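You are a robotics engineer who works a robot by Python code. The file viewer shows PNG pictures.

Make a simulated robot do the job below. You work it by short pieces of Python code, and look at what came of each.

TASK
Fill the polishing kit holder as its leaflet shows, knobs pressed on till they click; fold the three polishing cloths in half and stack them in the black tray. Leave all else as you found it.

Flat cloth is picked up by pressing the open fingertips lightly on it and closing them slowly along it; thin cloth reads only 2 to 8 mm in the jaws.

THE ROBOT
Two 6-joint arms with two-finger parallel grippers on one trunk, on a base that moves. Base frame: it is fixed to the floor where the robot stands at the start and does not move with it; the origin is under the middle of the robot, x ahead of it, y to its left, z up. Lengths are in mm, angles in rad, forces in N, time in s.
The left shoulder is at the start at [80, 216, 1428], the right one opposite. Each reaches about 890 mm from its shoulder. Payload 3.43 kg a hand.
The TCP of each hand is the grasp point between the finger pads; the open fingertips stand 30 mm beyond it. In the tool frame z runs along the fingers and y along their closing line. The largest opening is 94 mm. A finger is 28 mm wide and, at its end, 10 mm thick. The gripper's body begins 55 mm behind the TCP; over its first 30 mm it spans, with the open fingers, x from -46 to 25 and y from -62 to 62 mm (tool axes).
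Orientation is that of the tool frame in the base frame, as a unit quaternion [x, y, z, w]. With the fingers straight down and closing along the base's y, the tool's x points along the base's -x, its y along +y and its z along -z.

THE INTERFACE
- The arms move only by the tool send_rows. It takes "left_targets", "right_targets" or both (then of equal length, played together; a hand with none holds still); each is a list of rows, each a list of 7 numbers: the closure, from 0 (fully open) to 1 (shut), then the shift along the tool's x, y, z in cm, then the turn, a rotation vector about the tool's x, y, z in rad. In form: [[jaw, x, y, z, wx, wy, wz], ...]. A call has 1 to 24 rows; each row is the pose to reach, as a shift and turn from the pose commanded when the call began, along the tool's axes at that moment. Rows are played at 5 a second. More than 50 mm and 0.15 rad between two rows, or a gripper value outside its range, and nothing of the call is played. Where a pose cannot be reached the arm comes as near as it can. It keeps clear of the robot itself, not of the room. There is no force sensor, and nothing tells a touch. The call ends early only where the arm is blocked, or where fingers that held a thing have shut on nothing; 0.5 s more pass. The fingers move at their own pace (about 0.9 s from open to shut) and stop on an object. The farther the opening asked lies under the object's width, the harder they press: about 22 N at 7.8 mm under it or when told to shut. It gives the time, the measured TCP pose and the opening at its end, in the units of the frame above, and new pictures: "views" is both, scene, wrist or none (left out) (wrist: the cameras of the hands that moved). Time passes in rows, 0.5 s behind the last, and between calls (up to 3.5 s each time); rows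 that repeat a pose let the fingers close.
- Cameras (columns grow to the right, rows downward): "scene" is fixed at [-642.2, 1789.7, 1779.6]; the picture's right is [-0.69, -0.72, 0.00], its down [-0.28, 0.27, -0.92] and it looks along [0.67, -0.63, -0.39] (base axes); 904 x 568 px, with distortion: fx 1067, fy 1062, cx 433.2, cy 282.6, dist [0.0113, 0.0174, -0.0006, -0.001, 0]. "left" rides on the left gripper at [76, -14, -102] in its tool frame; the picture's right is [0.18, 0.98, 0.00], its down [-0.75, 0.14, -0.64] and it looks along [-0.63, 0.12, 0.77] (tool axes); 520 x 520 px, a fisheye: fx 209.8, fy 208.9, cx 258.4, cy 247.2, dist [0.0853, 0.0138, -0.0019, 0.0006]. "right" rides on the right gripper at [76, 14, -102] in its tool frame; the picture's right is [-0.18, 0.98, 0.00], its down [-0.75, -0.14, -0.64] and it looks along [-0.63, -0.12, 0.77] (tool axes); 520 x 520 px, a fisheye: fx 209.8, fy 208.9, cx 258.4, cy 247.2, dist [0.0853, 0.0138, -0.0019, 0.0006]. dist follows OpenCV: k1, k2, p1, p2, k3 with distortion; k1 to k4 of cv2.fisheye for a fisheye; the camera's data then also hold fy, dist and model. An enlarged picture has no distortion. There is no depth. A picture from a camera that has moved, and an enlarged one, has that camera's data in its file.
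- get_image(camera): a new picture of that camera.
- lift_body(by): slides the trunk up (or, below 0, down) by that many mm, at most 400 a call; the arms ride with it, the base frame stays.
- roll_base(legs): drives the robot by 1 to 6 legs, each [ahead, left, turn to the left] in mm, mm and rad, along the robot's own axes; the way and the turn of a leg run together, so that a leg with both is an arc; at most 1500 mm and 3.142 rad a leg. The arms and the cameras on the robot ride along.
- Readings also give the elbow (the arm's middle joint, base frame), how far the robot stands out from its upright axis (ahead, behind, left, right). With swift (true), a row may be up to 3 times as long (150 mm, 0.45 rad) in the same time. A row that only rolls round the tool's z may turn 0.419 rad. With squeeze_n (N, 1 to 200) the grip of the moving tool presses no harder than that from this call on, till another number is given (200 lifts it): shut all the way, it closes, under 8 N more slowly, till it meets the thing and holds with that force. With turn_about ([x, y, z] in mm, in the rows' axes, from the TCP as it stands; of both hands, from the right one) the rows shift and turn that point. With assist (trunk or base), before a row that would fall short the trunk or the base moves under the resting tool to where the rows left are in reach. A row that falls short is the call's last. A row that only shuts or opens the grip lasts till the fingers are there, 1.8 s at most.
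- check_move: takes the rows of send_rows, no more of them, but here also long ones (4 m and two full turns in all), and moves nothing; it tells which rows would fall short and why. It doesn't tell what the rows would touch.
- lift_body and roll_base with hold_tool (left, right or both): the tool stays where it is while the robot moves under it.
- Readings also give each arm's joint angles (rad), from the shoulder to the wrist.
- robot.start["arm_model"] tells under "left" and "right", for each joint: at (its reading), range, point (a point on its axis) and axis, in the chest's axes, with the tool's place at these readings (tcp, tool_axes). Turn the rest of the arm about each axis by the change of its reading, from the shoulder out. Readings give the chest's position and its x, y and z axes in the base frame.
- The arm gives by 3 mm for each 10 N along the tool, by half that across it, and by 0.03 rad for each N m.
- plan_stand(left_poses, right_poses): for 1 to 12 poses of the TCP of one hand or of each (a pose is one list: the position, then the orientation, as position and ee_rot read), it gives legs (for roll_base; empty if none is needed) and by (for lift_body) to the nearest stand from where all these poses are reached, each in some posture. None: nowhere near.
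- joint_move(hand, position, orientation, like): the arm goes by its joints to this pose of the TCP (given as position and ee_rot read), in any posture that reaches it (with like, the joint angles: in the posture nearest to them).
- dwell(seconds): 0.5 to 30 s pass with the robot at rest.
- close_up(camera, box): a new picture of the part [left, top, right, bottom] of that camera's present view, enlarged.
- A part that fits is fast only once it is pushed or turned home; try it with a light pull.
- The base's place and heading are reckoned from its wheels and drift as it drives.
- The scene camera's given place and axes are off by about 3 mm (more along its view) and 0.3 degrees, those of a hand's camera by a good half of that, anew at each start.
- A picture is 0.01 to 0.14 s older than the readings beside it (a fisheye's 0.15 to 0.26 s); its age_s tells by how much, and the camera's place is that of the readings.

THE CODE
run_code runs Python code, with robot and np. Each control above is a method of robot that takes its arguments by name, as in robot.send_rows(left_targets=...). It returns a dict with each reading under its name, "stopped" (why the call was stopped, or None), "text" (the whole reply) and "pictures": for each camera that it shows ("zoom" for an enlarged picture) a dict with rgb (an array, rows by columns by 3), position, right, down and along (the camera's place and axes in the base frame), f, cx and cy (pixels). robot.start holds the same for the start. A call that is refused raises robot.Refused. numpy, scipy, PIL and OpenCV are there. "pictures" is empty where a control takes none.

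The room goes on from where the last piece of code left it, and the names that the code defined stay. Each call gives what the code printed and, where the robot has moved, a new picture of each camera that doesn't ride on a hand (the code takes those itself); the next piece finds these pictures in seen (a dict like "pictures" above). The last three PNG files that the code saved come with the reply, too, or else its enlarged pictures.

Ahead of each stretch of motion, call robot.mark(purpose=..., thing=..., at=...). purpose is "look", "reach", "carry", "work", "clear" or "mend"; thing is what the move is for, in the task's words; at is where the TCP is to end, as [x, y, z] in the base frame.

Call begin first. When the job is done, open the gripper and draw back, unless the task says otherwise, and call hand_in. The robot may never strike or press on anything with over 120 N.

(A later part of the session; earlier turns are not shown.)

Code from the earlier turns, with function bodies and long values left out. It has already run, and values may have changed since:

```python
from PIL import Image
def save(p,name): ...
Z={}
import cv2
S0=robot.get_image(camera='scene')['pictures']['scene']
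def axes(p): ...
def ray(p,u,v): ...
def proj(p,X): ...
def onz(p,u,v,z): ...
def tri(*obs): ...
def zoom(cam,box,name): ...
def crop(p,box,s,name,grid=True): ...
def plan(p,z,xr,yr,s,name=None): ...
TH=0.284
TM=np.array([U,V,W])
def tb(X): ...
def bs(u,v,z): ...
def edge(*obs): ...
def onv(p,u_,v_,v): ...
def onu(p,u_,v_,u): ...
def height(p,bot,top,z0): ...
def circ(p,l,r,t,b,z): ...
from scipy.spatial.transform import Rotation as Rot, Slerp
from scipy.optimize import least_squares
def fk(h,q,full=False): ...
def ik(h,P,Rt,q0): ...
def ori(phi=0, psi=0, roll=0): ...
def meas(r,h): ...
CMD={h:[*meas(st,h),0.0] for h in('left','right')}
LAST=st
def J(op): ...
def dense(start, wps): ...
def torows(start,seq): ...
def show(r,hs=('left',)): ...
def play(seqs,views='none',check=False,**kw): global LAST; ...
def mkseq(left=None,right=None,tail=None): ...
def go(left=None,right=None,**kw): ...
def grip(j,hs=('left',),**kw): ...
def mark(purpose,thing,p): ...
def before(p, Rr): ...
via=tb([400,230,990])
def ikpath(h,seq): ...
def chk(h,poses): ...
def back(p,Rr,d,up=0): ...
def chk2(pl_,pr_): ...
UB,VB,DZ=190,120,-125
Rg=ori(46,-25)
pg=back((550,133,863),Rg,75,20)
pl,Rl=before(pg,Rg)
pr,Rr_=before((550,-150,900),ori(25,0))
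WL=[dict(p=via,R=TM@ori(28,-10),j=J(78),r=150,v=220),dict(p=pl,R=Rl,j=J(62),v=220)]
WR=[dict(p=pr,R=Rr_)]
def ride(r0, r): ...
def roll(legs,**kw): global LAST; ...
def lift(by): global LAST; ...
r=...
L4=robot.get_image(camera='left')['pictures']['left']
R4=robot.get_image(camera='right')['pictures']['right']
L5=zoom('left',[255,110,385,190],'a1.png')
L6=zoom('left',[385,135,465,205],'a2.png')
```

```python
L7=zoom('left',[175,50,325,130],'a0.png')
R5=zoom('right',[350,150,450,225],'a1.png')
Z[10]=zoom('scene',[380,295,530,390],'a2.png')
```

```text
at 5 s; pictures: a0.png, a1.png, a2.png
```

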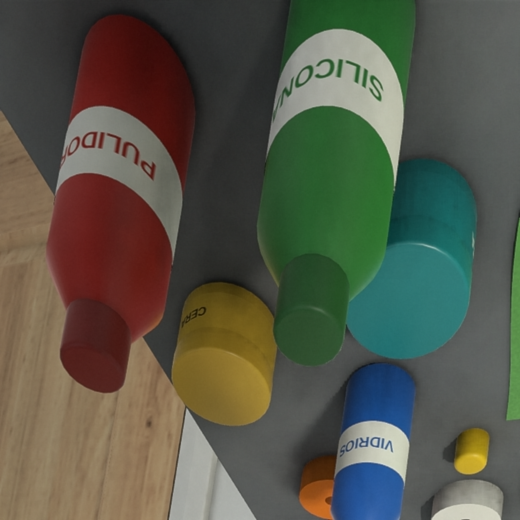

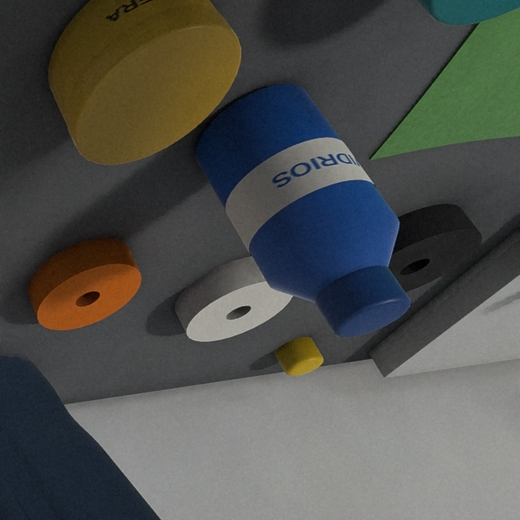

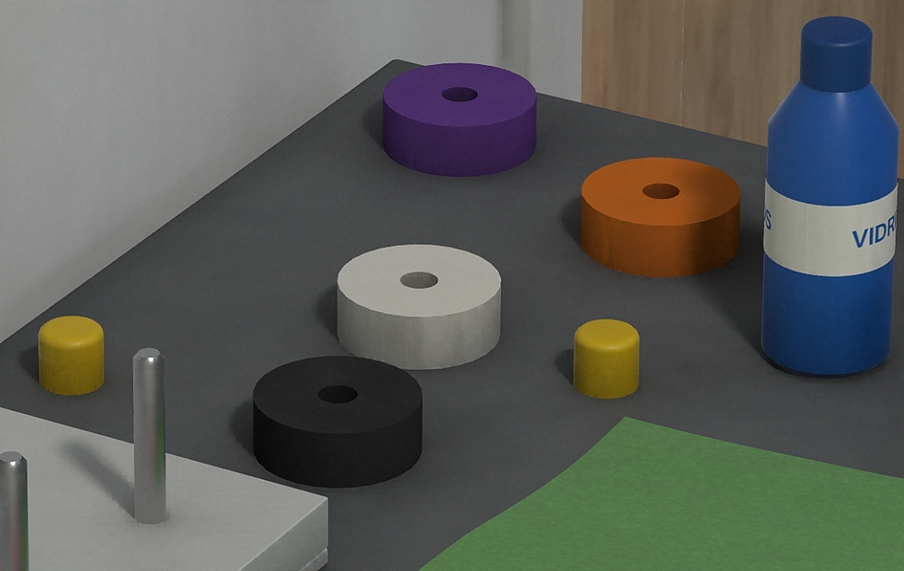

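```python
OBS=[]
def ob(cam,p,**k):
    for n,uv in k.items(): OBS.append((cam,p,n,np.array(uv,float)))
ob('s',Z[10],purple=(459.5,94),orange=(660.5,191),white=(419,280),black=(337.5,393.5),knobA=(71,329.5),knobB=(606.5,333),gc1=(624.5,417),pin2=(148.5,353),blue=(837,29))
ob('s',Z[9],green=(624,177.5),red=(720,81),yel=(423,224),teal=(389,368))
ob('s',Z[8],pin1=(272,273),hFR=(673,325),hBR=(131,178),hFRb=(673,407),pin1b=(275.5,486),pin2b=(448,350))
ob('s',Z[7],hgreen=(506,56.5),hblue=(354.5,169),hred=(191.5,288.5),hyel=(419,362.5),hteal=(576.5,238),hFL=(451,476))
ob('s',Z[3],gc2=(71,318))
ob('l',L5,purple=(46.5,368),white=(228.5,321.5),black=(380.5,300.5),knobA=(352.5,375),knobB=(234.5,246.5),gc1=(280,193),blue=(96,376),hBR=(444,399))
ob('l',L6,pin2=(123,373.5),pin1=(310.5,374.5),hFR=(81,229),hFRb=(84,187),hgreen=(227,340),hblue=(395.5,339),gc2=(452,108))
ob('l',L7,green=(309,335),red=(93,367),yel=(222,386),teal=(409,300))
ob('r',R5,orange=(88,298.5),white=(238,312.5),black=(415,266),gc1=(371,160),blue=(372,317),hBR=(385,377),yel=(159,93))
SAME=[['purple','orange','white','black'],['knobA','knobB'],['blue','green','red'],['yel','teal'],['pin1','pin2'],['hFR','hBR','hFL','hgreen','hblue','hred','hyel','hteal','pin1b','pin2b'],['gc1','gc2']]
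VERT=[('pin1','pin1b'),('pin2','pin2b'),('hFR','hFRb')]
CAL={c:np.zeros(6) for c in 'slr'}
PT={}
SC0=bs(750,300,800)
def adj(cam,p,c=None):
    c=CAL[cam] if c is None else c
    q=dict(p);A=axes(p)
    if cam=='s':
        Rm=Rot.from_rotvec(c[3:]/1000).as_matrix();q['position']=Rm@(p['position']-SC0)+SC0+c[:3];A=A@Rm.T
    else:
        q['position']=p['position']+A.T@c[:3];A=Rot.from_rotvec(c[3:]/1000).as_matrix().T@A
    q['right'],q['down'],q['along']=A
    return q
EXTRA=[]
def ba(verbose=True):
    names=sorted({o[2] for o in OBS})
    for n in names:
        if n not in PT:
            o=[(x[1],*x[3]) for x in OBS if x[2]==n]
            PT[n]=tb(tri(*o)[0] if len({x[0] for x in OBS if x[2]==n})>1 else onz(*o[0],815))
    keys=sorted({(o[0],tuple(np.round(o[1]['position'],1))) for o in OBS if o[0]!='s'})
    def un(x):
        return {c:x[6*i:6*i+6] for i,c in enumerate('slr')},{k:x[18+6*i:24+6*i] for i,k in enumerate(keys)},{n:x[18+6*len(keys)+3*i:21+6*len(keys)+3*i] for i,n in enumerate(names)}
    def f(x,rep=False):
        C,K,P=un(x);res=[];cache={}
        for cam,p,n,uv in OBS:
            if id(p) not in cache: cache[id(p)]=adj(cam,p,C[cam]+(0 if cam=='s' else K[(cam,tuple(np.round(p['position'],1)))]))
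            e=proj(cache[id(p)],bs(*P[n]))[0]-uv;res+=list(e/1.0)
            if rep and np.abs(e).max()>1.5: print('  big',cam,n,e)
        res+=list(C['s']/[10,10,4,5,5,15])
        for c in 'lr': res+=list(C[c]/[1.5,1.5,1.5,3,3,3])
        for k in keys: res+=list(K[k]/[.5,.5,.5,1.5,1.5,1.5])
        for g in SAME:
            z=np.array([P[n][2] for n in g if n in P]);res+=list((z-z.mean())/.15)
        for a,b in VERT: res+=list((P[a]-P[b])[:2]/.15)
        for fn in EXTRA: res+=list(fn(C,P))
        return np.array(res)
    x0=np.r_[np.concatenate([CAL[c] for c in 'slr']),np.zeros(6*len(keys)),np.concatenate([PT[n] for n in names])]
    s=least_squares(f,x0,loss='soft_l1',f_scale=1.5,max_nfev=30);C,K,P=un(s.x);CAL.update(C);PT.update(P)
    f(s.x,True);print('cost',s.cost,CAL,K.values())
    if verbose:
        for n in names: print(n,PT[n])
ba()
```

```text
big s teal [0.54 3.2 ]
  big l knobA [-0.25  2.22]
  big l teal [-0.27  1.9 ]
cost 18.75760746321211 {'s': array([-3.35, -7.52,  3.87, -3.69,  1.47, -3.64]), 'l': array([-0.44, -0.01,  0.  , -0.69,  1.39, -0.36]), 'r': array([ 0.55, -0.44,  0.37,  0.65, -1.47,  0.91])} dict_values([array([-0.05, -0.  ,  0.  , -0.17,  0.34, -0.09]), array([ 0.06, -0.05,  0.04,  0.16, -0.35,  0.22])])
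black [813.57 270.43 817.73]
blue [705.07 126.23 917.94]
gc1 [740.87 205.13 799.21]
gc2 [740.53 454.58 799.22]
green [542.08 137.07 917.85]
hBR [939.41 340.97 821.26]
hFL [777.26 669.84 821.29]
hFR [777.28 340.3  821.31]
hFRb [777.27 340.29 798.12]
hblue [898.2  545.72 821.29]
hgreen [898.32 465.67 821.3 ]
hred [898.6  625.6  821.29]
hteal [818.72 545.95 821.29]
hyel [818.76 625.82 821.29]
knobA [915.49 272.82 816.24]
knobB [758.79 184.11 816.24]
orange [792.89  78.13 817.75]
pin1 [819.29 459.92 879.16]
pin1b [819.3  459.92 821.3 ]
pin2 [819.24 380.01 879.13]
pin2b [819.23 380.   821.3 ]
purple [893.29  42.03 817.75]
red [543.06  51.06 917.9 ]
teal [611.62 155.26 838.25]
white [831.9  182.66 817.72]
yel [646.99  46.47 838.2 ]
at 5 s; pictures: none, as the robot has not moved
```

```python
r=lift(-125)
L8=robot.get_image(camera='left')['pictures']['left'];crop(L8,[0,0,520,520],2,'a0.png')
R6=robot.get_image(camera='right')['pictures']['right'];crop(R6,[0,0,520,520],2,'a1.png');
Z[11]=zoom('scene',[520,270,700,390],'a2.png')
```

```text
left at [504.13 160.37 935.7 ] err [-0.29 -0.32  0.33] rot err mrad [ 2.2 -1.2  3.1] open 63.0 q [-0.89 -0.52  2.55 -0.33 -1.3   0.42] t 7.4 stopped: None
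right at [ 558.29 -144.1   900.8 ] err [0.25 0.21 0.49] rot err mrad [-0.7 -3.7 -1.4] open 94.1 q [ 0.27 -0.35  2.48  0.12 -1.7  -0.23] t 7.4 stopped: None
[ 194.05  119.83 1302.8 ]
at 7 s; pictures: scene, a0.png, a1.png, a2.png
```

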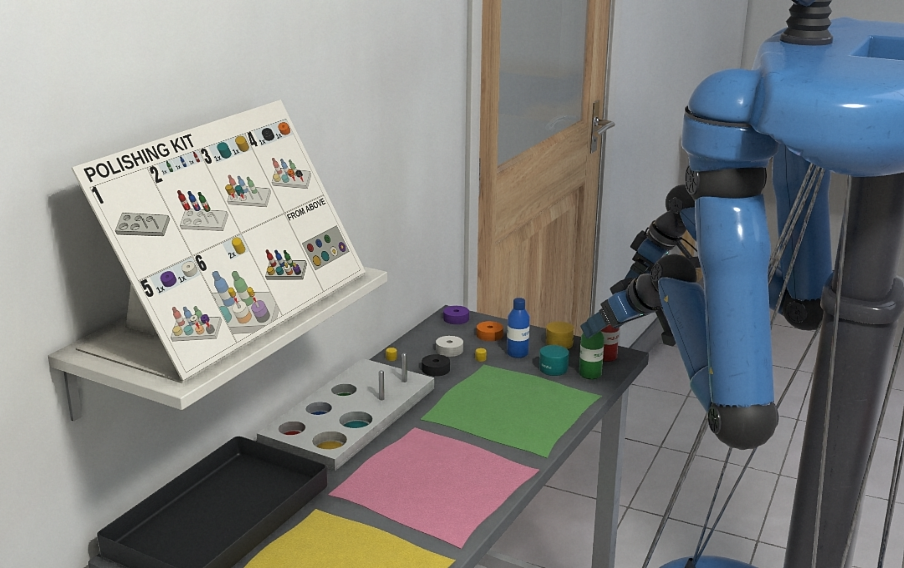

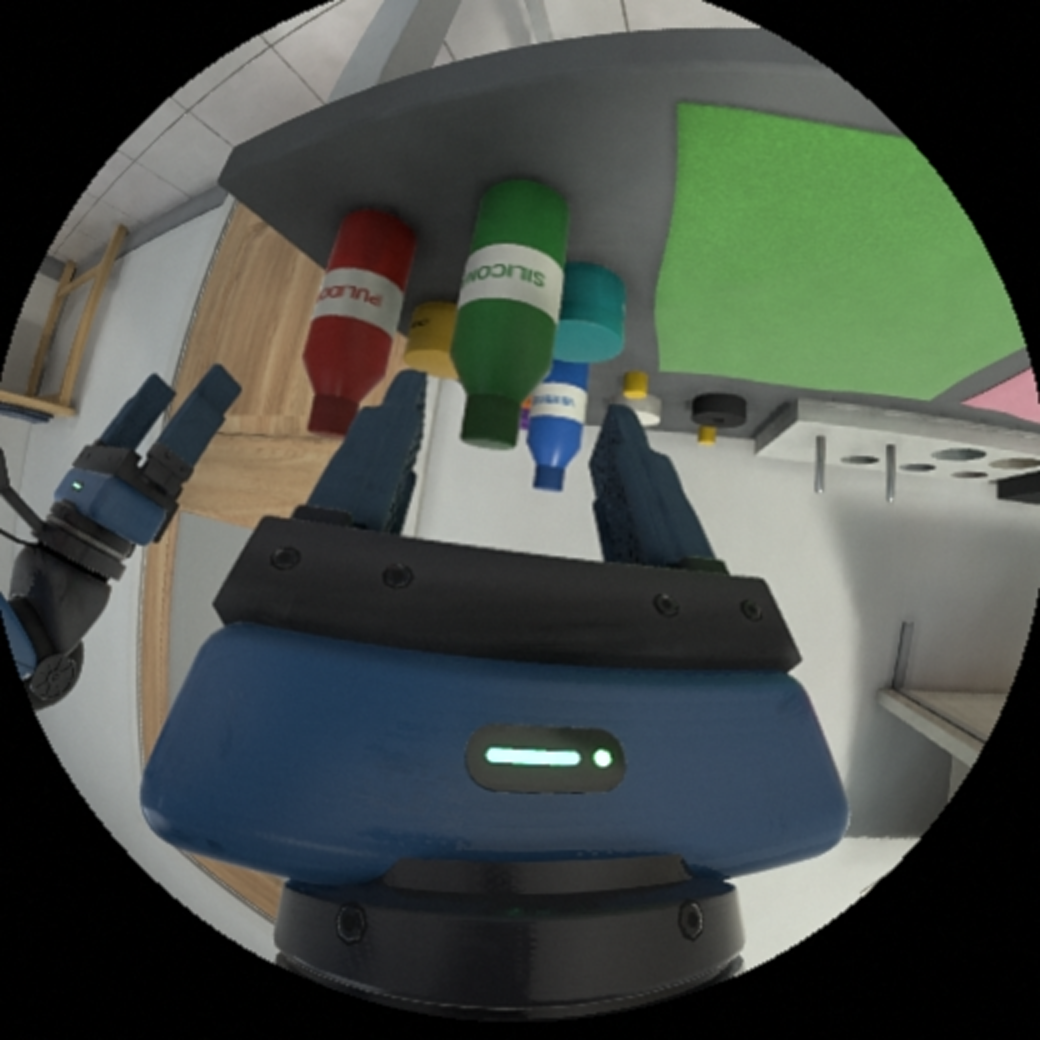

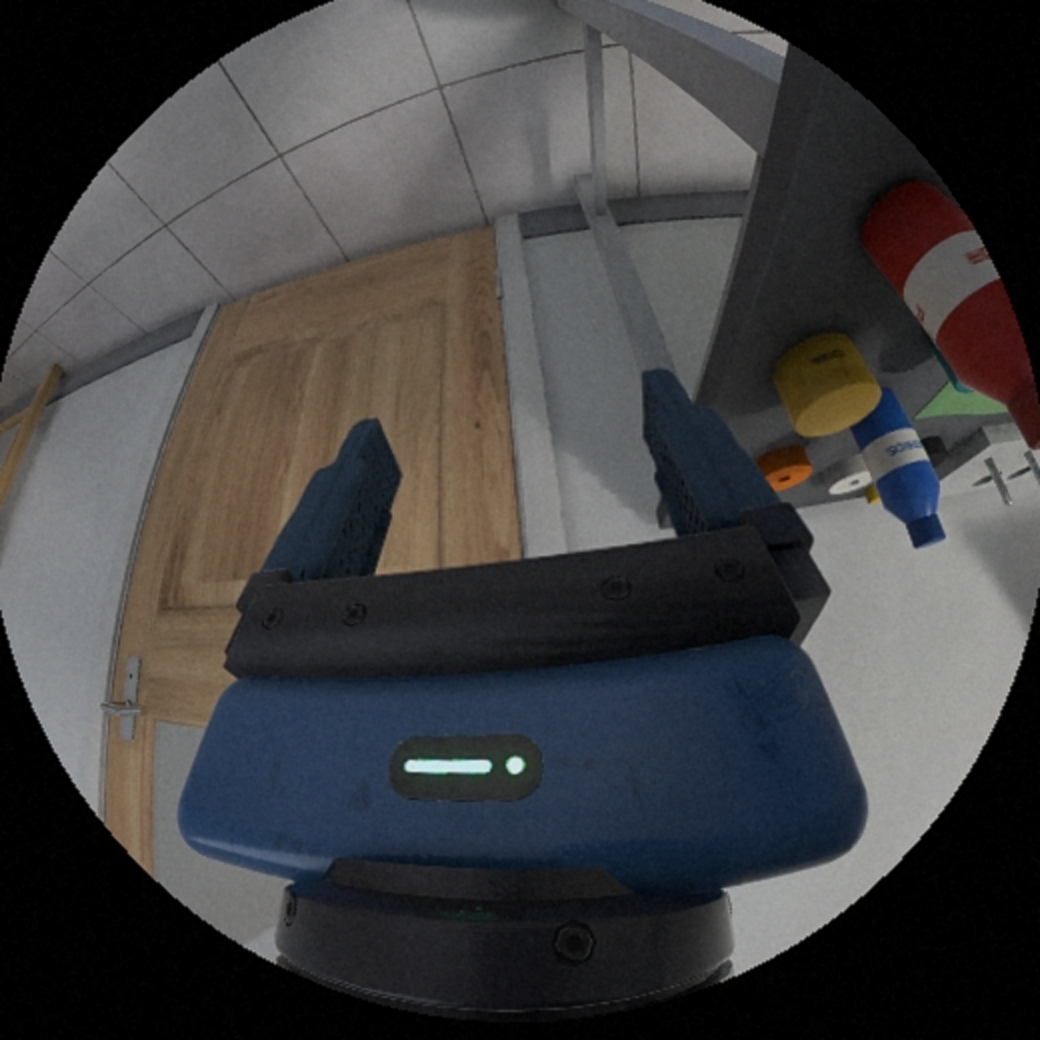

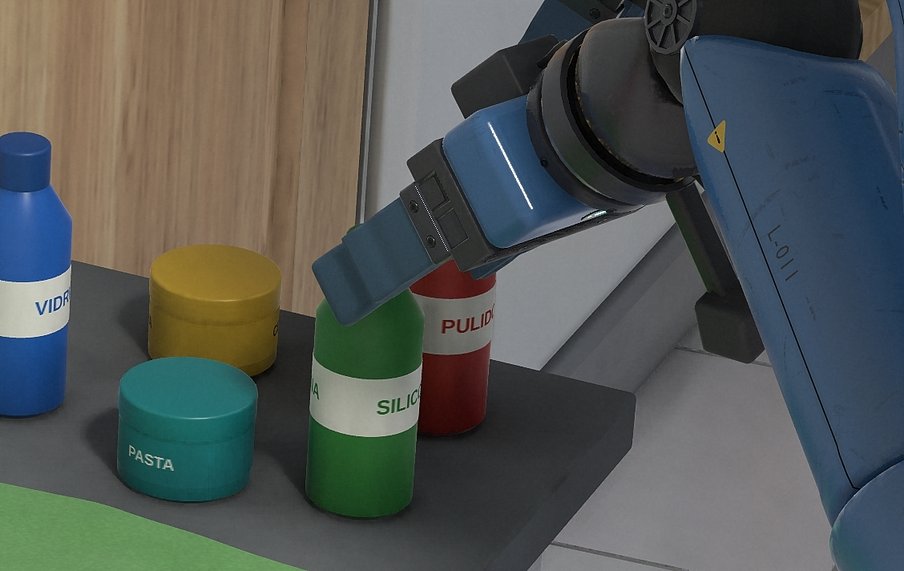

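```python
L9=zoom('left',[385,185,465,260],'a0.png')
L10=zoom('left',[255,160,385,255],'a1.png')
R7=zoom('right',[375,195,475,285],'a2.png')
```

```text
at 7 s; pictures: a0.png, a1.png, a2.png
```

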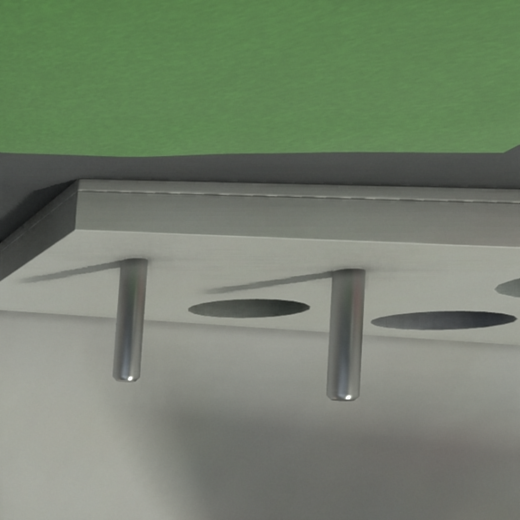

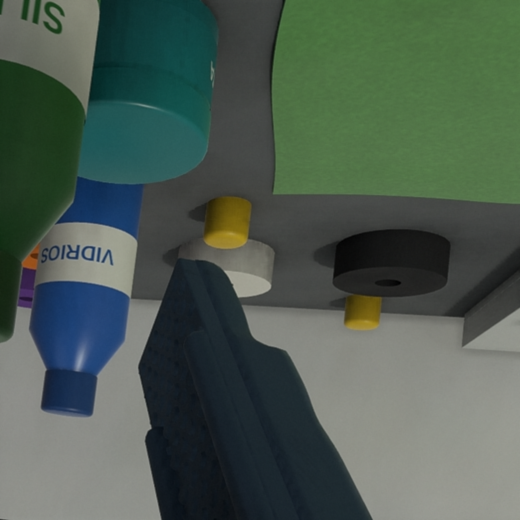

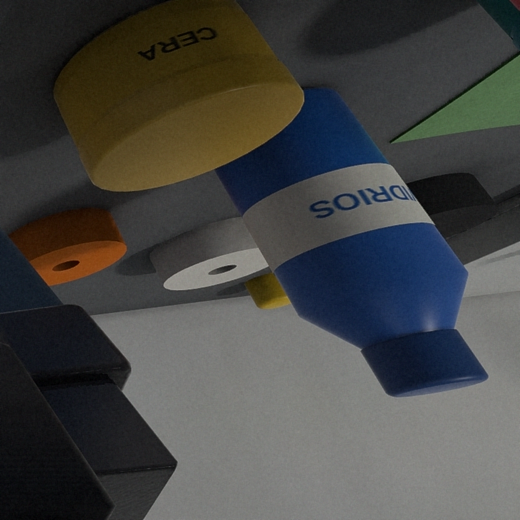

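```python
L11=zoom('left',[145,150,290,240],'a0.png')
L12=zoom('left',[300,30,380,110],'a1.png')
```

```text
at 7 s; pictures: a0.png, a1.png
```

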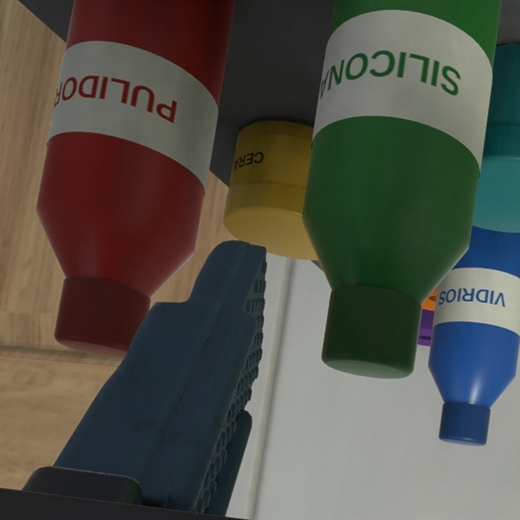

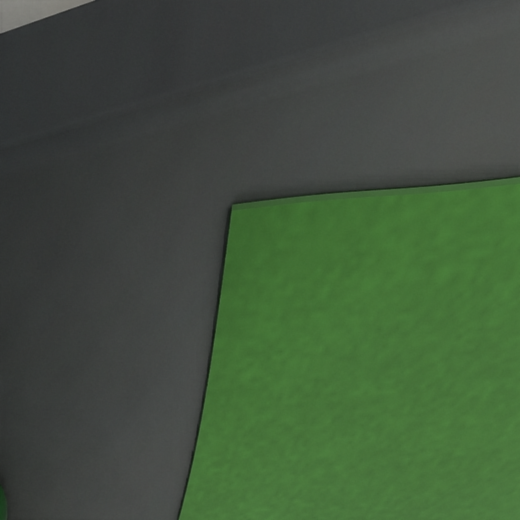

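```python
OBS=[o for o in OBS if not (o[2] in('teal',) and o[0]=='l') and not (o[2]=='knobA' and o[0]=='l')]
ob('l',L9,pin2=(126,380),pin1=(343,399.5),hFR=(75,229),hFRb=(78,180),hgreen=(249,308.5),hblue=(443.5,320),gc2=(504,153))
ob('l',L10,black=(388,283),gc1=(274,193),blue=(67,413),hBR=(462,347),knobB=(226,240))
ob('l',L11,green=(368,369),red=(92,346))
ob('l',L12,gc3=(232,205))
ob('s',Z[3],gc3=(702,236))
ob('r',R7,orange=(66,265),white=(222.5,269.5),gc1=(390,142),blue=(439,385))
ba()
```

```text
big s yel [0.87 1.55]
  big l red [-2.66 -0.41]
  big l red [2.66 1.29]
cost 29.246162377902554 {'s': array([ -1.58, -12.78,   2.27,  -4.25,   1.97,  -2.11]), 'l': array([-0.46, -0.3 ,  0.55, -0.28,  2.19, -1.47]), 'r': array([ 0.81, -0.24, -0.3 ,  1.61, -1.48,  1.17])} dict_values([array([ 0.84, -0.28,  0.82,  0.23,  0.31, -0.61]), array([-1.05,  0.24, -0.66, -0.3 ,  0.19,  0.24]), array([0.02, 0.09, 0.06, 0.15, 0.13, 0.56]), array([ 0.06, -0.11, -0.09,  0.23, -0.49, -0.26])])
black [811.33 269.36 818.72]
blue [703.28 125.87 918.8 ]
gc1 [738.9  204.25 800.11]
gc2 [738.42 452.6  800.13]
gc3 [488.23 205.51 799.83]
green [540.76 136.39 918.81]
hBR [936.91 339.63 821.96]
hFL [774.62 667.54 822.  ]
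hFR [775.17 338.77 822.03]
hFRb [775.17 338.76 799.15]
hblue [895.45 543.85 821.97]
hgreen [895.65 464.1  822.01]
hred [895.64 623.67 822.  ]
hteal [816.18 543.99 822.  ]
hyel [816.06 623.7  822.  ]
knobA [912.89 272.17 817.49]
knobB [756.52 183.78 817.49]
orange [791.01  77.58 818.76]
pin1 [816.86 458.25 879.76]
pin1b [816.87 458.24 822.03]
pin2 [816.93 378.53 879.72]
pin2b [816.93 378.51 822.03]
purple [891.14  41.8  818.75]
red [541.87  49.67 918.68]
teal [611.32 151.96 839.21]
white [829.67 181.98 818.73]
yel [645.43  46.17 839.21]
at 7 s; pictures: none, as the robot has not moved
```

```python
for p in (L5,L6,L7,R5): p['position']=p['position']+bs(-1.4,-1.35,0)
ba()
print(LAST['text'])
```

```text
big s yel [0.9  1.69]
  big l red [-2.3  -0.33]
  big l red [2.28 1.27]
cost 25.1067818878955 {'s': array([ -1.81, -14.03,   2.19,  -4.17,   1.8 ,  -2.78]), 'l': array([-0.63, -0.35,  0.52, -0.49,  2.12, -1.04]), 'r': array([ 1.02, -0.19, -0.26,  1.58, -1.46,  1.3 ])} dict_values([array([-0.3 ,  0.31, -0.32, -0.47,  0.27,  0.4 ]), array([ 0.22, -0.36,  0.4 ,  0.34,  0.21, -0.68]), array([ 0.16, -0.04, -0.05, -0.01, -0.31,  0.02]), array([-0.05,  0.01,  0.02,  0.39, -0.04,  0.29])])
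black [810.47 268.64 818.93]
blue [702.43 125.12 918.85]
gc1 [738.08 203.53 800.29]
gc2 [737.71 451.88 800.31]
gc3 [487.53 204.9  799.95]
green [539.91 135.73 918.85]
hBR [936.03 338.86 822.22]
hFL [774.02 666.77 822.25]
hFR [774.38 338.05 822.26]
hFRb [774.38 338.03 799.36]
hblue [894.71 543.08 822.23]
hgreen [894.87 463.32 822.26]
hred [895.   622.81 822.25]
hteal [815.48 543.23 822.25]
hyel [815.43 622.91 822.25]
knobA [912.08 271.28 817.67]
knobB [755.65 183.08 817.67]
orange [790.04  76.93 818.98]
pin1 [816.11 457.49 879.98]
pin1b [816.12 457.49 822.27]
pin2 [816.15 377.78 879.92]
pin2b [816.14 377.76 822.27]
purple [890.12  41.09 818.97]
red [540.96  49.1  918.73]
teal [610.57 151.11 839.21]
white [828.75 181.26 818.94]
yel [644.56  45.4  839.21]
time_s: 7.4
left_position: [439.0, 295.2, 935.7]
left_ee_rot: [0.062, 0.918, -0.025, 0.39]
left_opening: 63.0
left_joint angles: [-0.885, -0.52, 0.0, 2.553, -0.332, -1.297, 0.417]
left_elbow: [42.0, 481.0, 970.0]
right_position: [576.3, 18.1, 900.8]
right_ee_rot: [-0.145, 0.965, 0.032, 0.216]
right_opening: 94.1
right_joint angles: [0.272, -0.349, 0.0, 2.478, 0.115, -1.702, -0.232]
right_elbow: [204.0, -15.0, 950.0]
trunk travel left (down, up): [-634.0, 206.0]
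robot x, y, heading: [154.1, 168.0, 0.303]
stands out: [390.0, 360.0, 410.0, 340.0]
chest position: [152.7, 169.4, 1302.8]
chest axes: [[0.9555, 0.2951, 0.0], [-0.2951, 0.9555, 0.0001], [0.0, -0.0001, 1.0]]
at 7 s; pictures: none, as the robot has not moved
```

```python
T=799.
def P(n,z,du=0,dv=0): return np.array([PT[n][0]+du,PT[n][1]+dv,z])
g=P('green',T+72)
mark('reach','green bottle',g)
go(left=[dict(p=back(g,Rg,30),R=Rg,v=120,r=20),dict(p=g,v=80)])
r=grip(1)
L13=robot.get_image(camera='left')['pictures']['left'];crop(L13,[130,80,400,330],3,'a0.png')
Z[12]=zoom('scene',[520,280,680,390],'a1.png')
print(r['chest position'])
```

```text
left at [540.46 135.28 871.5 ] err [ 0.55 -0.45  0.5 ] rot err mrad [ 2.  -1.4  3.3] open 63.0 q [-0.81 -0.44  2.3  -0.29 -1.11  0.39] t 8.8 stopped: None
left at [540.31 135.85 871.5 ] err [0.4  0.11 0.5 ] rot err mrad [-0.4 -0.5  4.4] open 47.2 q [-0.81 -0.44  2.3  -0.29 -1.11  0.39] t 9.9 stopped: None
[152.8, 169.5, 1302.8]
at 10 s; pictures: scene, a0.png, a1.png
```

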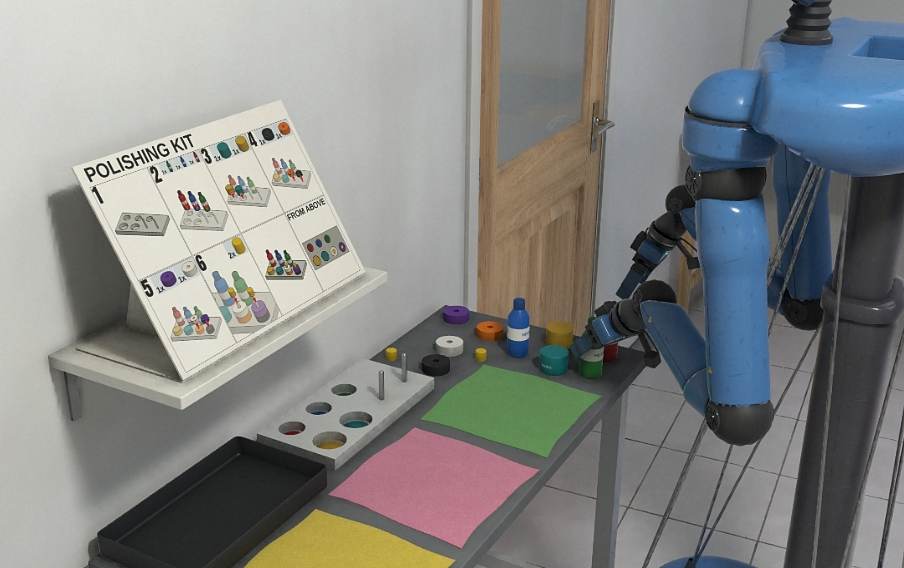

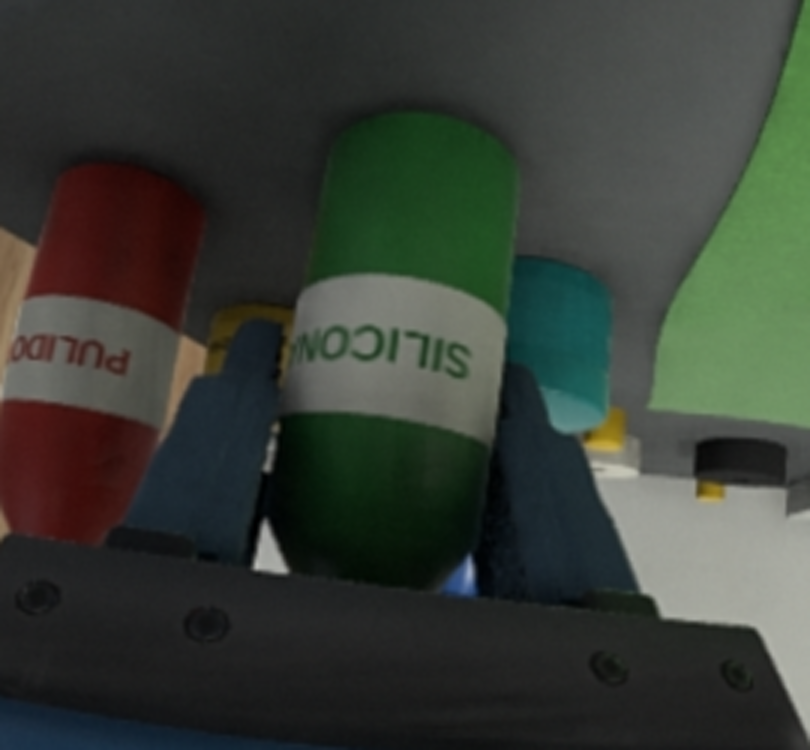

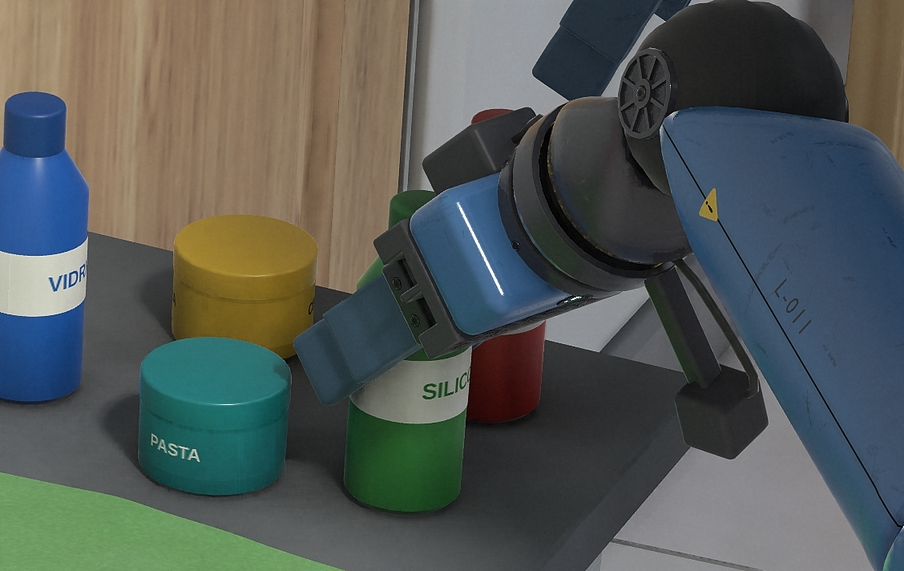

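```python
def over(cam,p,circles,name,s=1,box=None):
    q=adj(cam,p);im=p['rgb'].copy()
    if box: im=im[box[1]:box[3],box[0]:box[2]]
    if s!=1: im=cv2.resize(im,None,fx=s,fy=s,interpolation=cv2.INTER_CUBIC)
    im=np.ascontiguousarray(im)
    for c,r_ in circles:
        a=np.linspace(0,2*np.pi,49)[:-1];X=np.array([bs(c[0]+r_*np.cos(t),c[1]+r_*np.sin(t),c[2]) for t in a]+[bs(*c)])
        uv=(proj(q,X)-(box[:2] if box else [0,0])+.5)*s-.5
        for x in uv:
            if np.all(np.abs(x)<5000): cv2.circle(im,(int(x[0]*16),int(x[1]*16)),12,(255,0,255),-1,cv2.LINE_AA,4)
    Image.fromarray(im).save(name)
def boxat(cam,X,hw,hh=None):
    p=S0 if cam=='scene' else robot.get_image(camera=cam)['pictures'][cam]
    u,v=proj(adj(cam[0],p),bs(*X))[0];hh=hh or hw
    return [int(u-hw),int(v-hh),int(u+hw),int(v+hh)]
Rh=ori(46,5)
hov=P('hgreen',T+72+32)
WP=[dict(p=g+[0,0,70],v=130,r=50),dict(p=(680,330,975),R=ori(46,-5),v=230,r=150),dict(p=P('hgreen',975),R=Rh,v=230,r=40),dict(p=hov,v=110)]
print([ (round(float(o[2]),2)) for o in ikpath('left',mkseq(WP)['left'])])
mark('carry','green bottle',P('hgreen',T+77))
r=go(left=WP)
print(r['chest position'])
Z[13]=zoom('scene',boxat('scene',P('hgreen',860),75,47),'a0.png')
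over('s',Z[13],[(P('hgreen',822.2),23.7),(P('hgreen',831),22),(P('hgreen',951),11.7)],'a1.png')
L14=zoom('left',boxat('left',P('hgreen',840),50),'a2.png')
```

```text
[0.22, 0.15, 0.09, 0.06, 0.07, 0.09, 0.13, 0.2, 0.29, 0.39, 0.51, 0.62, 0.67, 0.75, 0.82, 0.88, 0.92]
left at [894.5  463.84 903.  ] err [-0.37  0.52  0.  ] rot err mrad [1.1 3.9 2.9] open 47.2 q [ 0.22  0.41  1.48  0.11 -1.09 -0.15] t 13.9 stopped: None
[153.0, 169.7, 1302.8]
at 14 s; pictures: scene, a0.png, a1.png, a2.png
```

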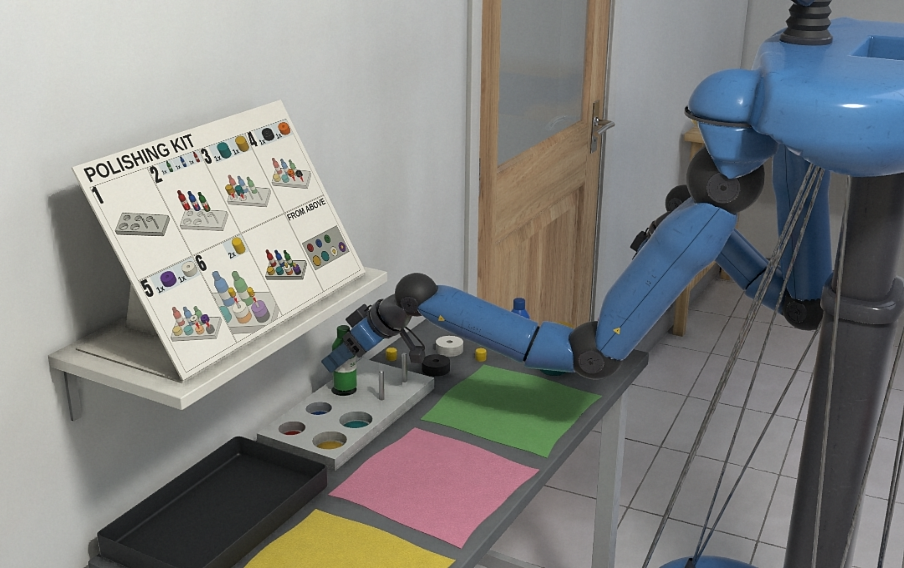

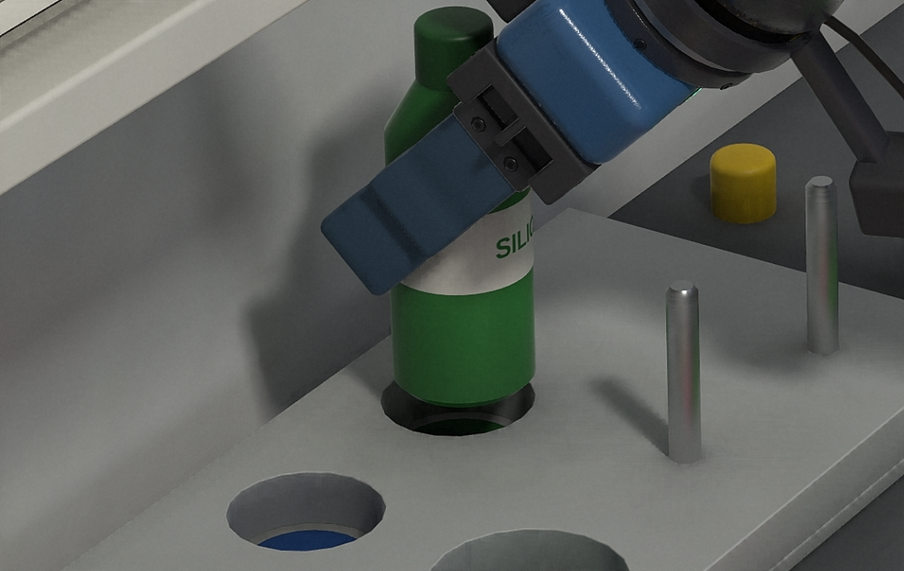

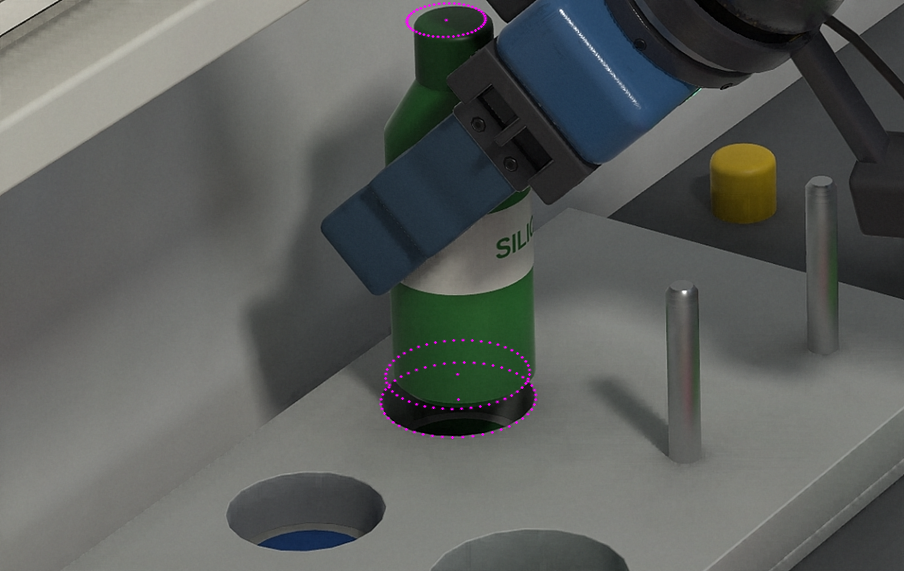

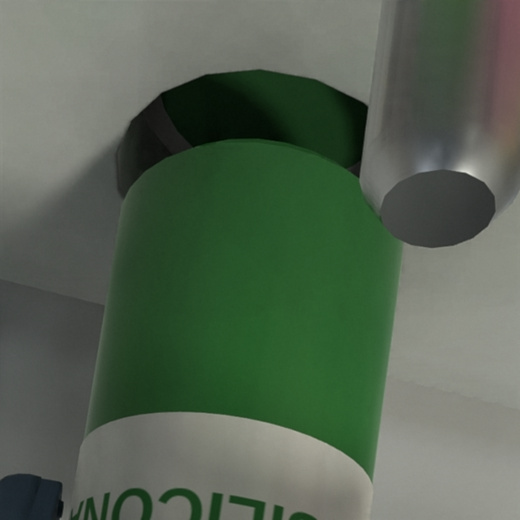

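```python
over('l',L14,[(P('hgreen',822.2),23.7),(P('hgreen',833),22),(P('pin1',880),3.5),(P('hgreen',875),22)],'a0.png',2)
```

```text
at 14 s; pictures: a0.png
```

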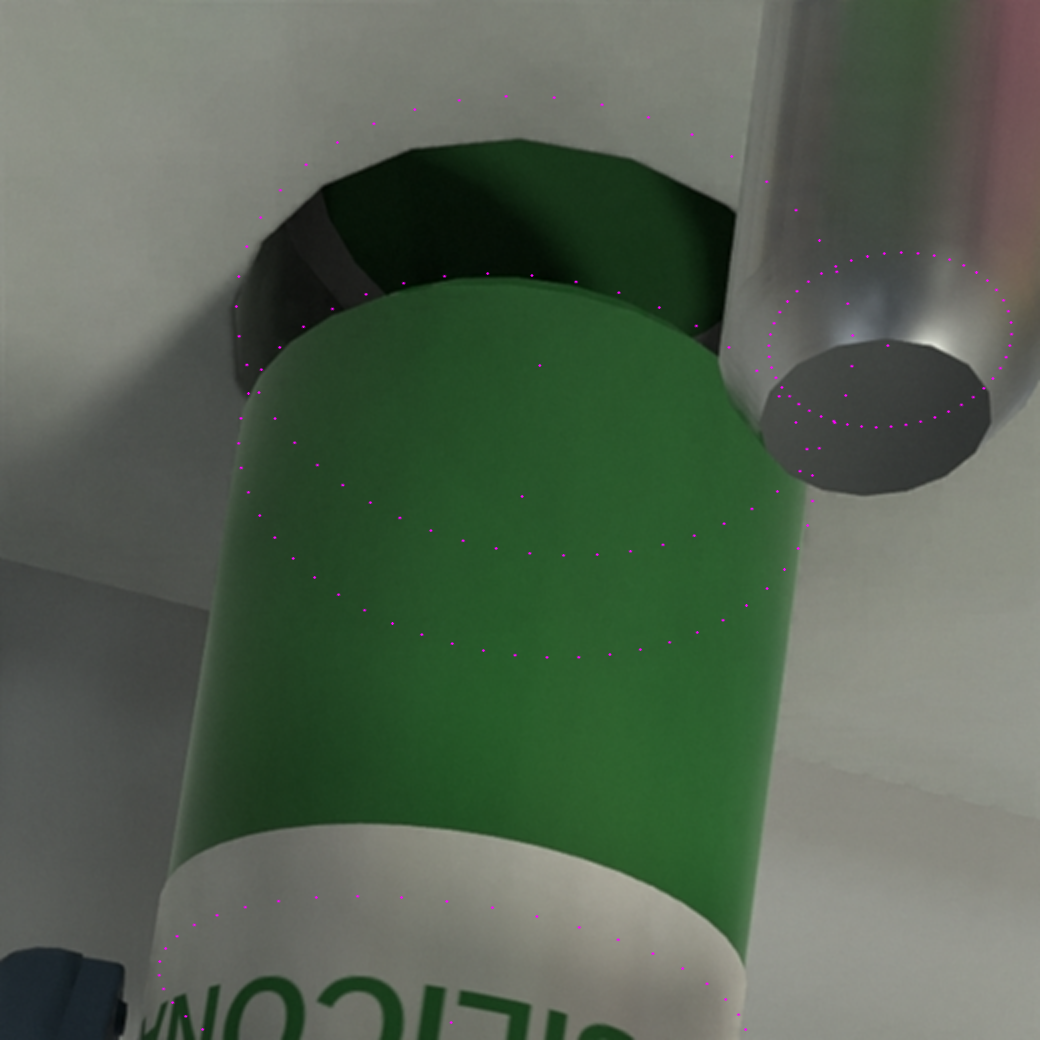

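```python
L15=robot.get_image(camera='left')['pictures']['left'];crop(L15,[0,0,520,300],2,'a0.png')
L16=zoom('left',boxat('left',P('hblue',822),45),'a1.png')
L17=zoom('left',boxat('left',P('knobA',812),25),'a2.png')
print(L16['f'],L17['f'])
```

```text
809.7 387.0
at 14 s; pictures: a0.png, a1.png, a2.png
```

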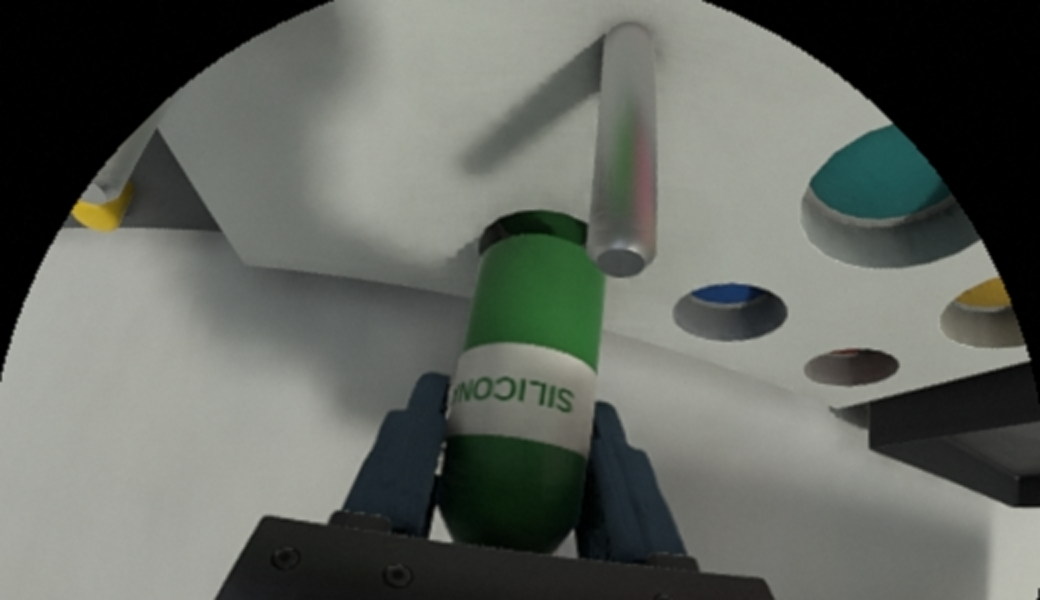

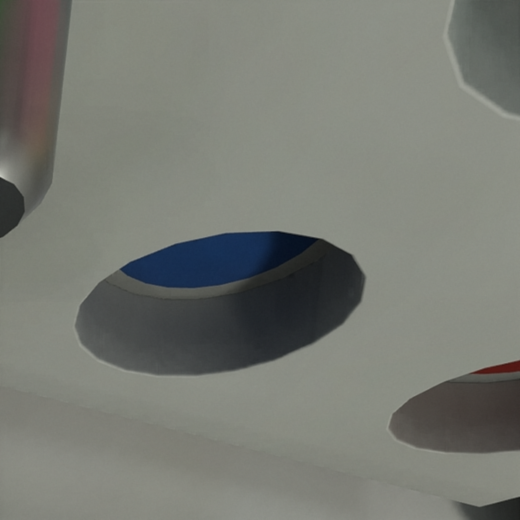

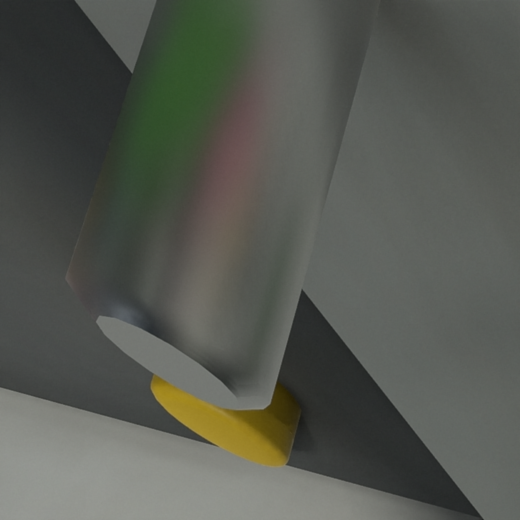

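```python
def fitc(cam,p,pts,z):
    q=adj(cam,p);X=tb([onz(q,*x,z) for x in pts])[:,:2]
    s=np.linalg.lstsq(np.c_[2*X,np.ones(len(X))],(X**2).sum(1),rcond=None)[0]
    c=np.array([s[0],s[1],z]);return c,np.sqrt(s[2]+s[0]**2+s[1]**2),proj(q,bs(*c))[0]
cb=fitc('l',L16,[(75,324),(90,352),(125,371),(177,377),(240,370),(300,349),(345,318),(365,286),(357,256),(325,238),(272,231),(215,234),(158,248),(110,276)],822.2);print(cb)
c2=fitc('l',L17,[(98,318),(120,317),(150,331),(200,360),(236,394),(228,408),(195,400),(150,376),(110,342)],880);print(c2)
c1=fitc('l',L14,[(381,210),(390,184),(415,171),(445,169),(470,174),(494,198),(492,220),(460,243),(432,247),(400,238)],880);print(c1)
cg=fitc('l',L14,[(117,155),(132,121),(162,94),(206,75),(259,69),(316,79),(367,105),(119,192)],822.2);print(cg)
ob('l',L16,hblue=cb[2],hBL=(479,506));ob('l',L17,pin2=c2[2]);ob('l',L14,pin1=c1[2],hgreen=cg[2])
ob('s',Z[1],hBL=(94,402));SAME[5].append('hBL')
ob('l',L15,hBR=(121.8,132.3),hred=(425.8,183.3))
ba()
```

```text
(array([898.08, 543.68, 822.2 ]), np.float64(23.75417857296247), array([208.94, 314.18]))
(array([819.43, 376.99, 880.  ]), np.float64(3.9405715362498506), array([173.86, 367.71]))
(array([819.1 , 458.62, 880.  ]), np.float64(3.564416587038926), array([436.45, 209.77]))
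(array([898.51, 463.73, 822.2 ]), np.float64(23.94922694938867), array([265.14, 198.34]))
  big s yel [0.78 1.61]
  big l red [-2.38 -0.28]
  big l red [2.42 1.52]
cost 30.712361377441713 {'s': array([-4.95, -8.4 ,  5.29, -3.45,  1.06, -4.06]), 'l': array([ 0.04, -0.46,  0.24, -1.06,  1.78,  0.36]), 'r': array([ 1.01, -0.23, -0.09,  0.94, -2.05,  2.19])} dict_values([array([-0.36,  0.52, -0.26, -0.89, -0.26,  0.14]), array([ 0.33, -0.29,  0.51,  0.2 , -0.42, -1.23]), array([ 0.02, -0.21, -0.15,  0.38,  1.23,  1.16]), array([ 0.17, -0.02, -0.07, -0.16, -0.34,  0.25]), array([-0.06, -0.01,  0.06,  0.4 , -0.13,  0.25])])
black [812.12 269.32 818.82]
blue [703.45 125.41 918.84]
gc1 [739.42 204.1  800.06]
gc2 [739.42 453.29 800.1 ]
gc3 [488.09 205.69 799.42]
green [540.34 136.26 918.8 ]
hBL [938.82 669.31 822.24]
hBR [938.2  339.66 822.25]
hFL [776.1  668.79 822.27]
hFR [775.99 339.02 822.24]
hFRb [776.   339.01 799.2 ]
hblue [897.1  544.45 822.24]
hgreen [897.17 464.49 822.3 ]
hred [897.34 624.56 822.27]
hteal [817.53 544.8  822.27]
hyel [817.61 624.7  822.27]
knobA [914.27 271.55 817.48]
knobB [757.01 183.56 817.48]
orange [791.3   77.11 818.85]
pin1 [817.85 458.99 880.18]
pin1b [817.88 458.98 822.31]
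pin2 [817.95 378.8  880.16]
pin2b [817.95 378.79 822.27]
purple [891.7   41.   818.85]
red [541.23  49.52 918.69]
teal [611.34 151.72 838.98]
white [830.32 181.68 818.82]
yel [645.36  45.61 838.98]
at 14 s; pictures: none, as the robot has not moved
```

```python
tg=np.array([897.5,463.8,0])
r=go(left=[dict(p=tg+[0,0,899],v=30,r=2),dict(p=tg+[0,0,876.5],v=45)])
Z[14]=zoom('scene',boxat('scene',P('hgreen',860),75,47),'a0.png')
```

```text
left at [896.94 464.7  877.5 ] err [-0.56  0.9   1.  ] rot err mrad [2.  1.9 5.3] open 47.2 q [ 0.22  0.4   1.4   0.12 -1.01 -0.16] t 14.9 stopped: None
at 15 s; pictures: scene, a0.png
```

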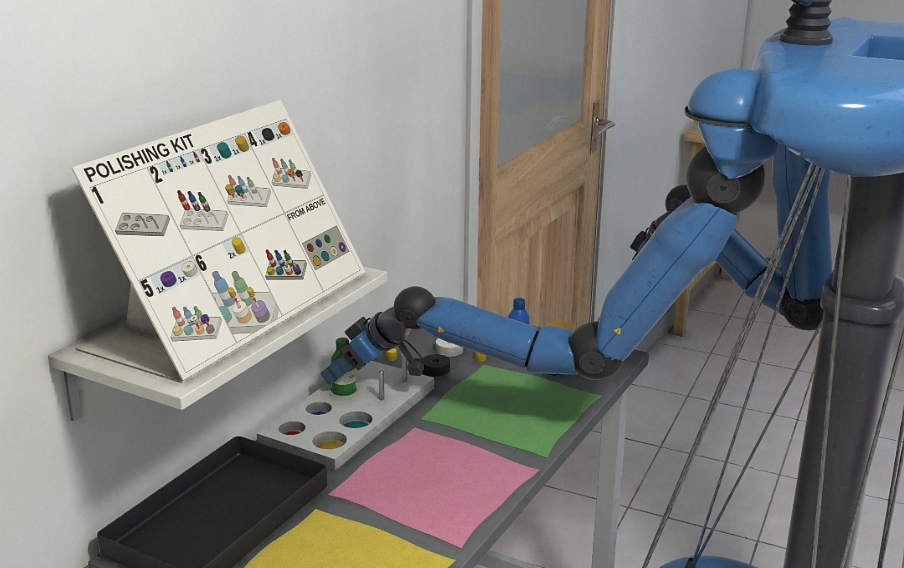

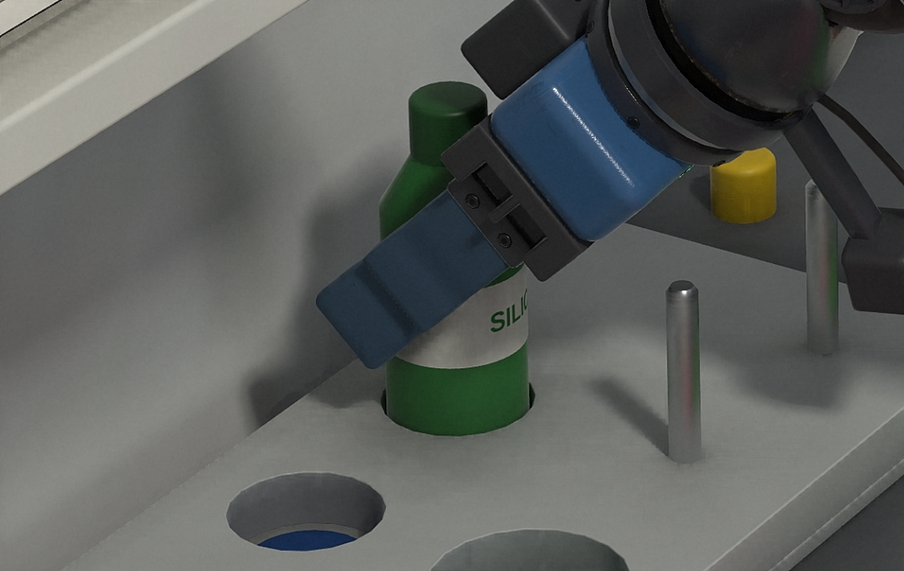

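```python
mark('clear','green bottle',back(CMD['left'][0],Rh,75))
grip(J(62))
Rb=ori(46,-20);g=P('blue',T+72)
mark('reach','blue bottle',g)
c0=CMD['left'][0].copy()
r=go(left=[dict(p=back(c0,Rh,85,8),v=130,r=35),dict(p=(690,320,965),R=ori(46,-8),v=230,r=100),dict(p=back(g,Rb,80,15),R=Rb,v=200,r=35),dict(p=g,v=90)])
L18=robot.get_image(camera='left')['pictures']['left']
over('l',L18,[(P('blue',800),22),(P('blue',843),22.3)],'a0.png',3,[130,80,400,330])
Z[15]=zoom('scene',boxat('scene',P('hgreen',860),75,47),'a1.png')
```

```text
left at [896.94 464.7  876.7 ] err [-0.56  0.9   0.2 ] rot err mrad [2.  1.9 5.3] open 62.4 q [ 0.22  0.4   1.4   0.12 -1.01 -0.16] t 15.7 stopped: None
left at [703.43 125.11 871.1 ] err [-0.01 -0.3   0.1 ] rot err mrad [ 4.5 -2.4  2. ] open 62.4 q [-0.52 -0.04  1.96 -0.13 -1.13  0.16] t 19.6 stopped: None
at 20 s; pictures: scene, a0.png, a1.png
```

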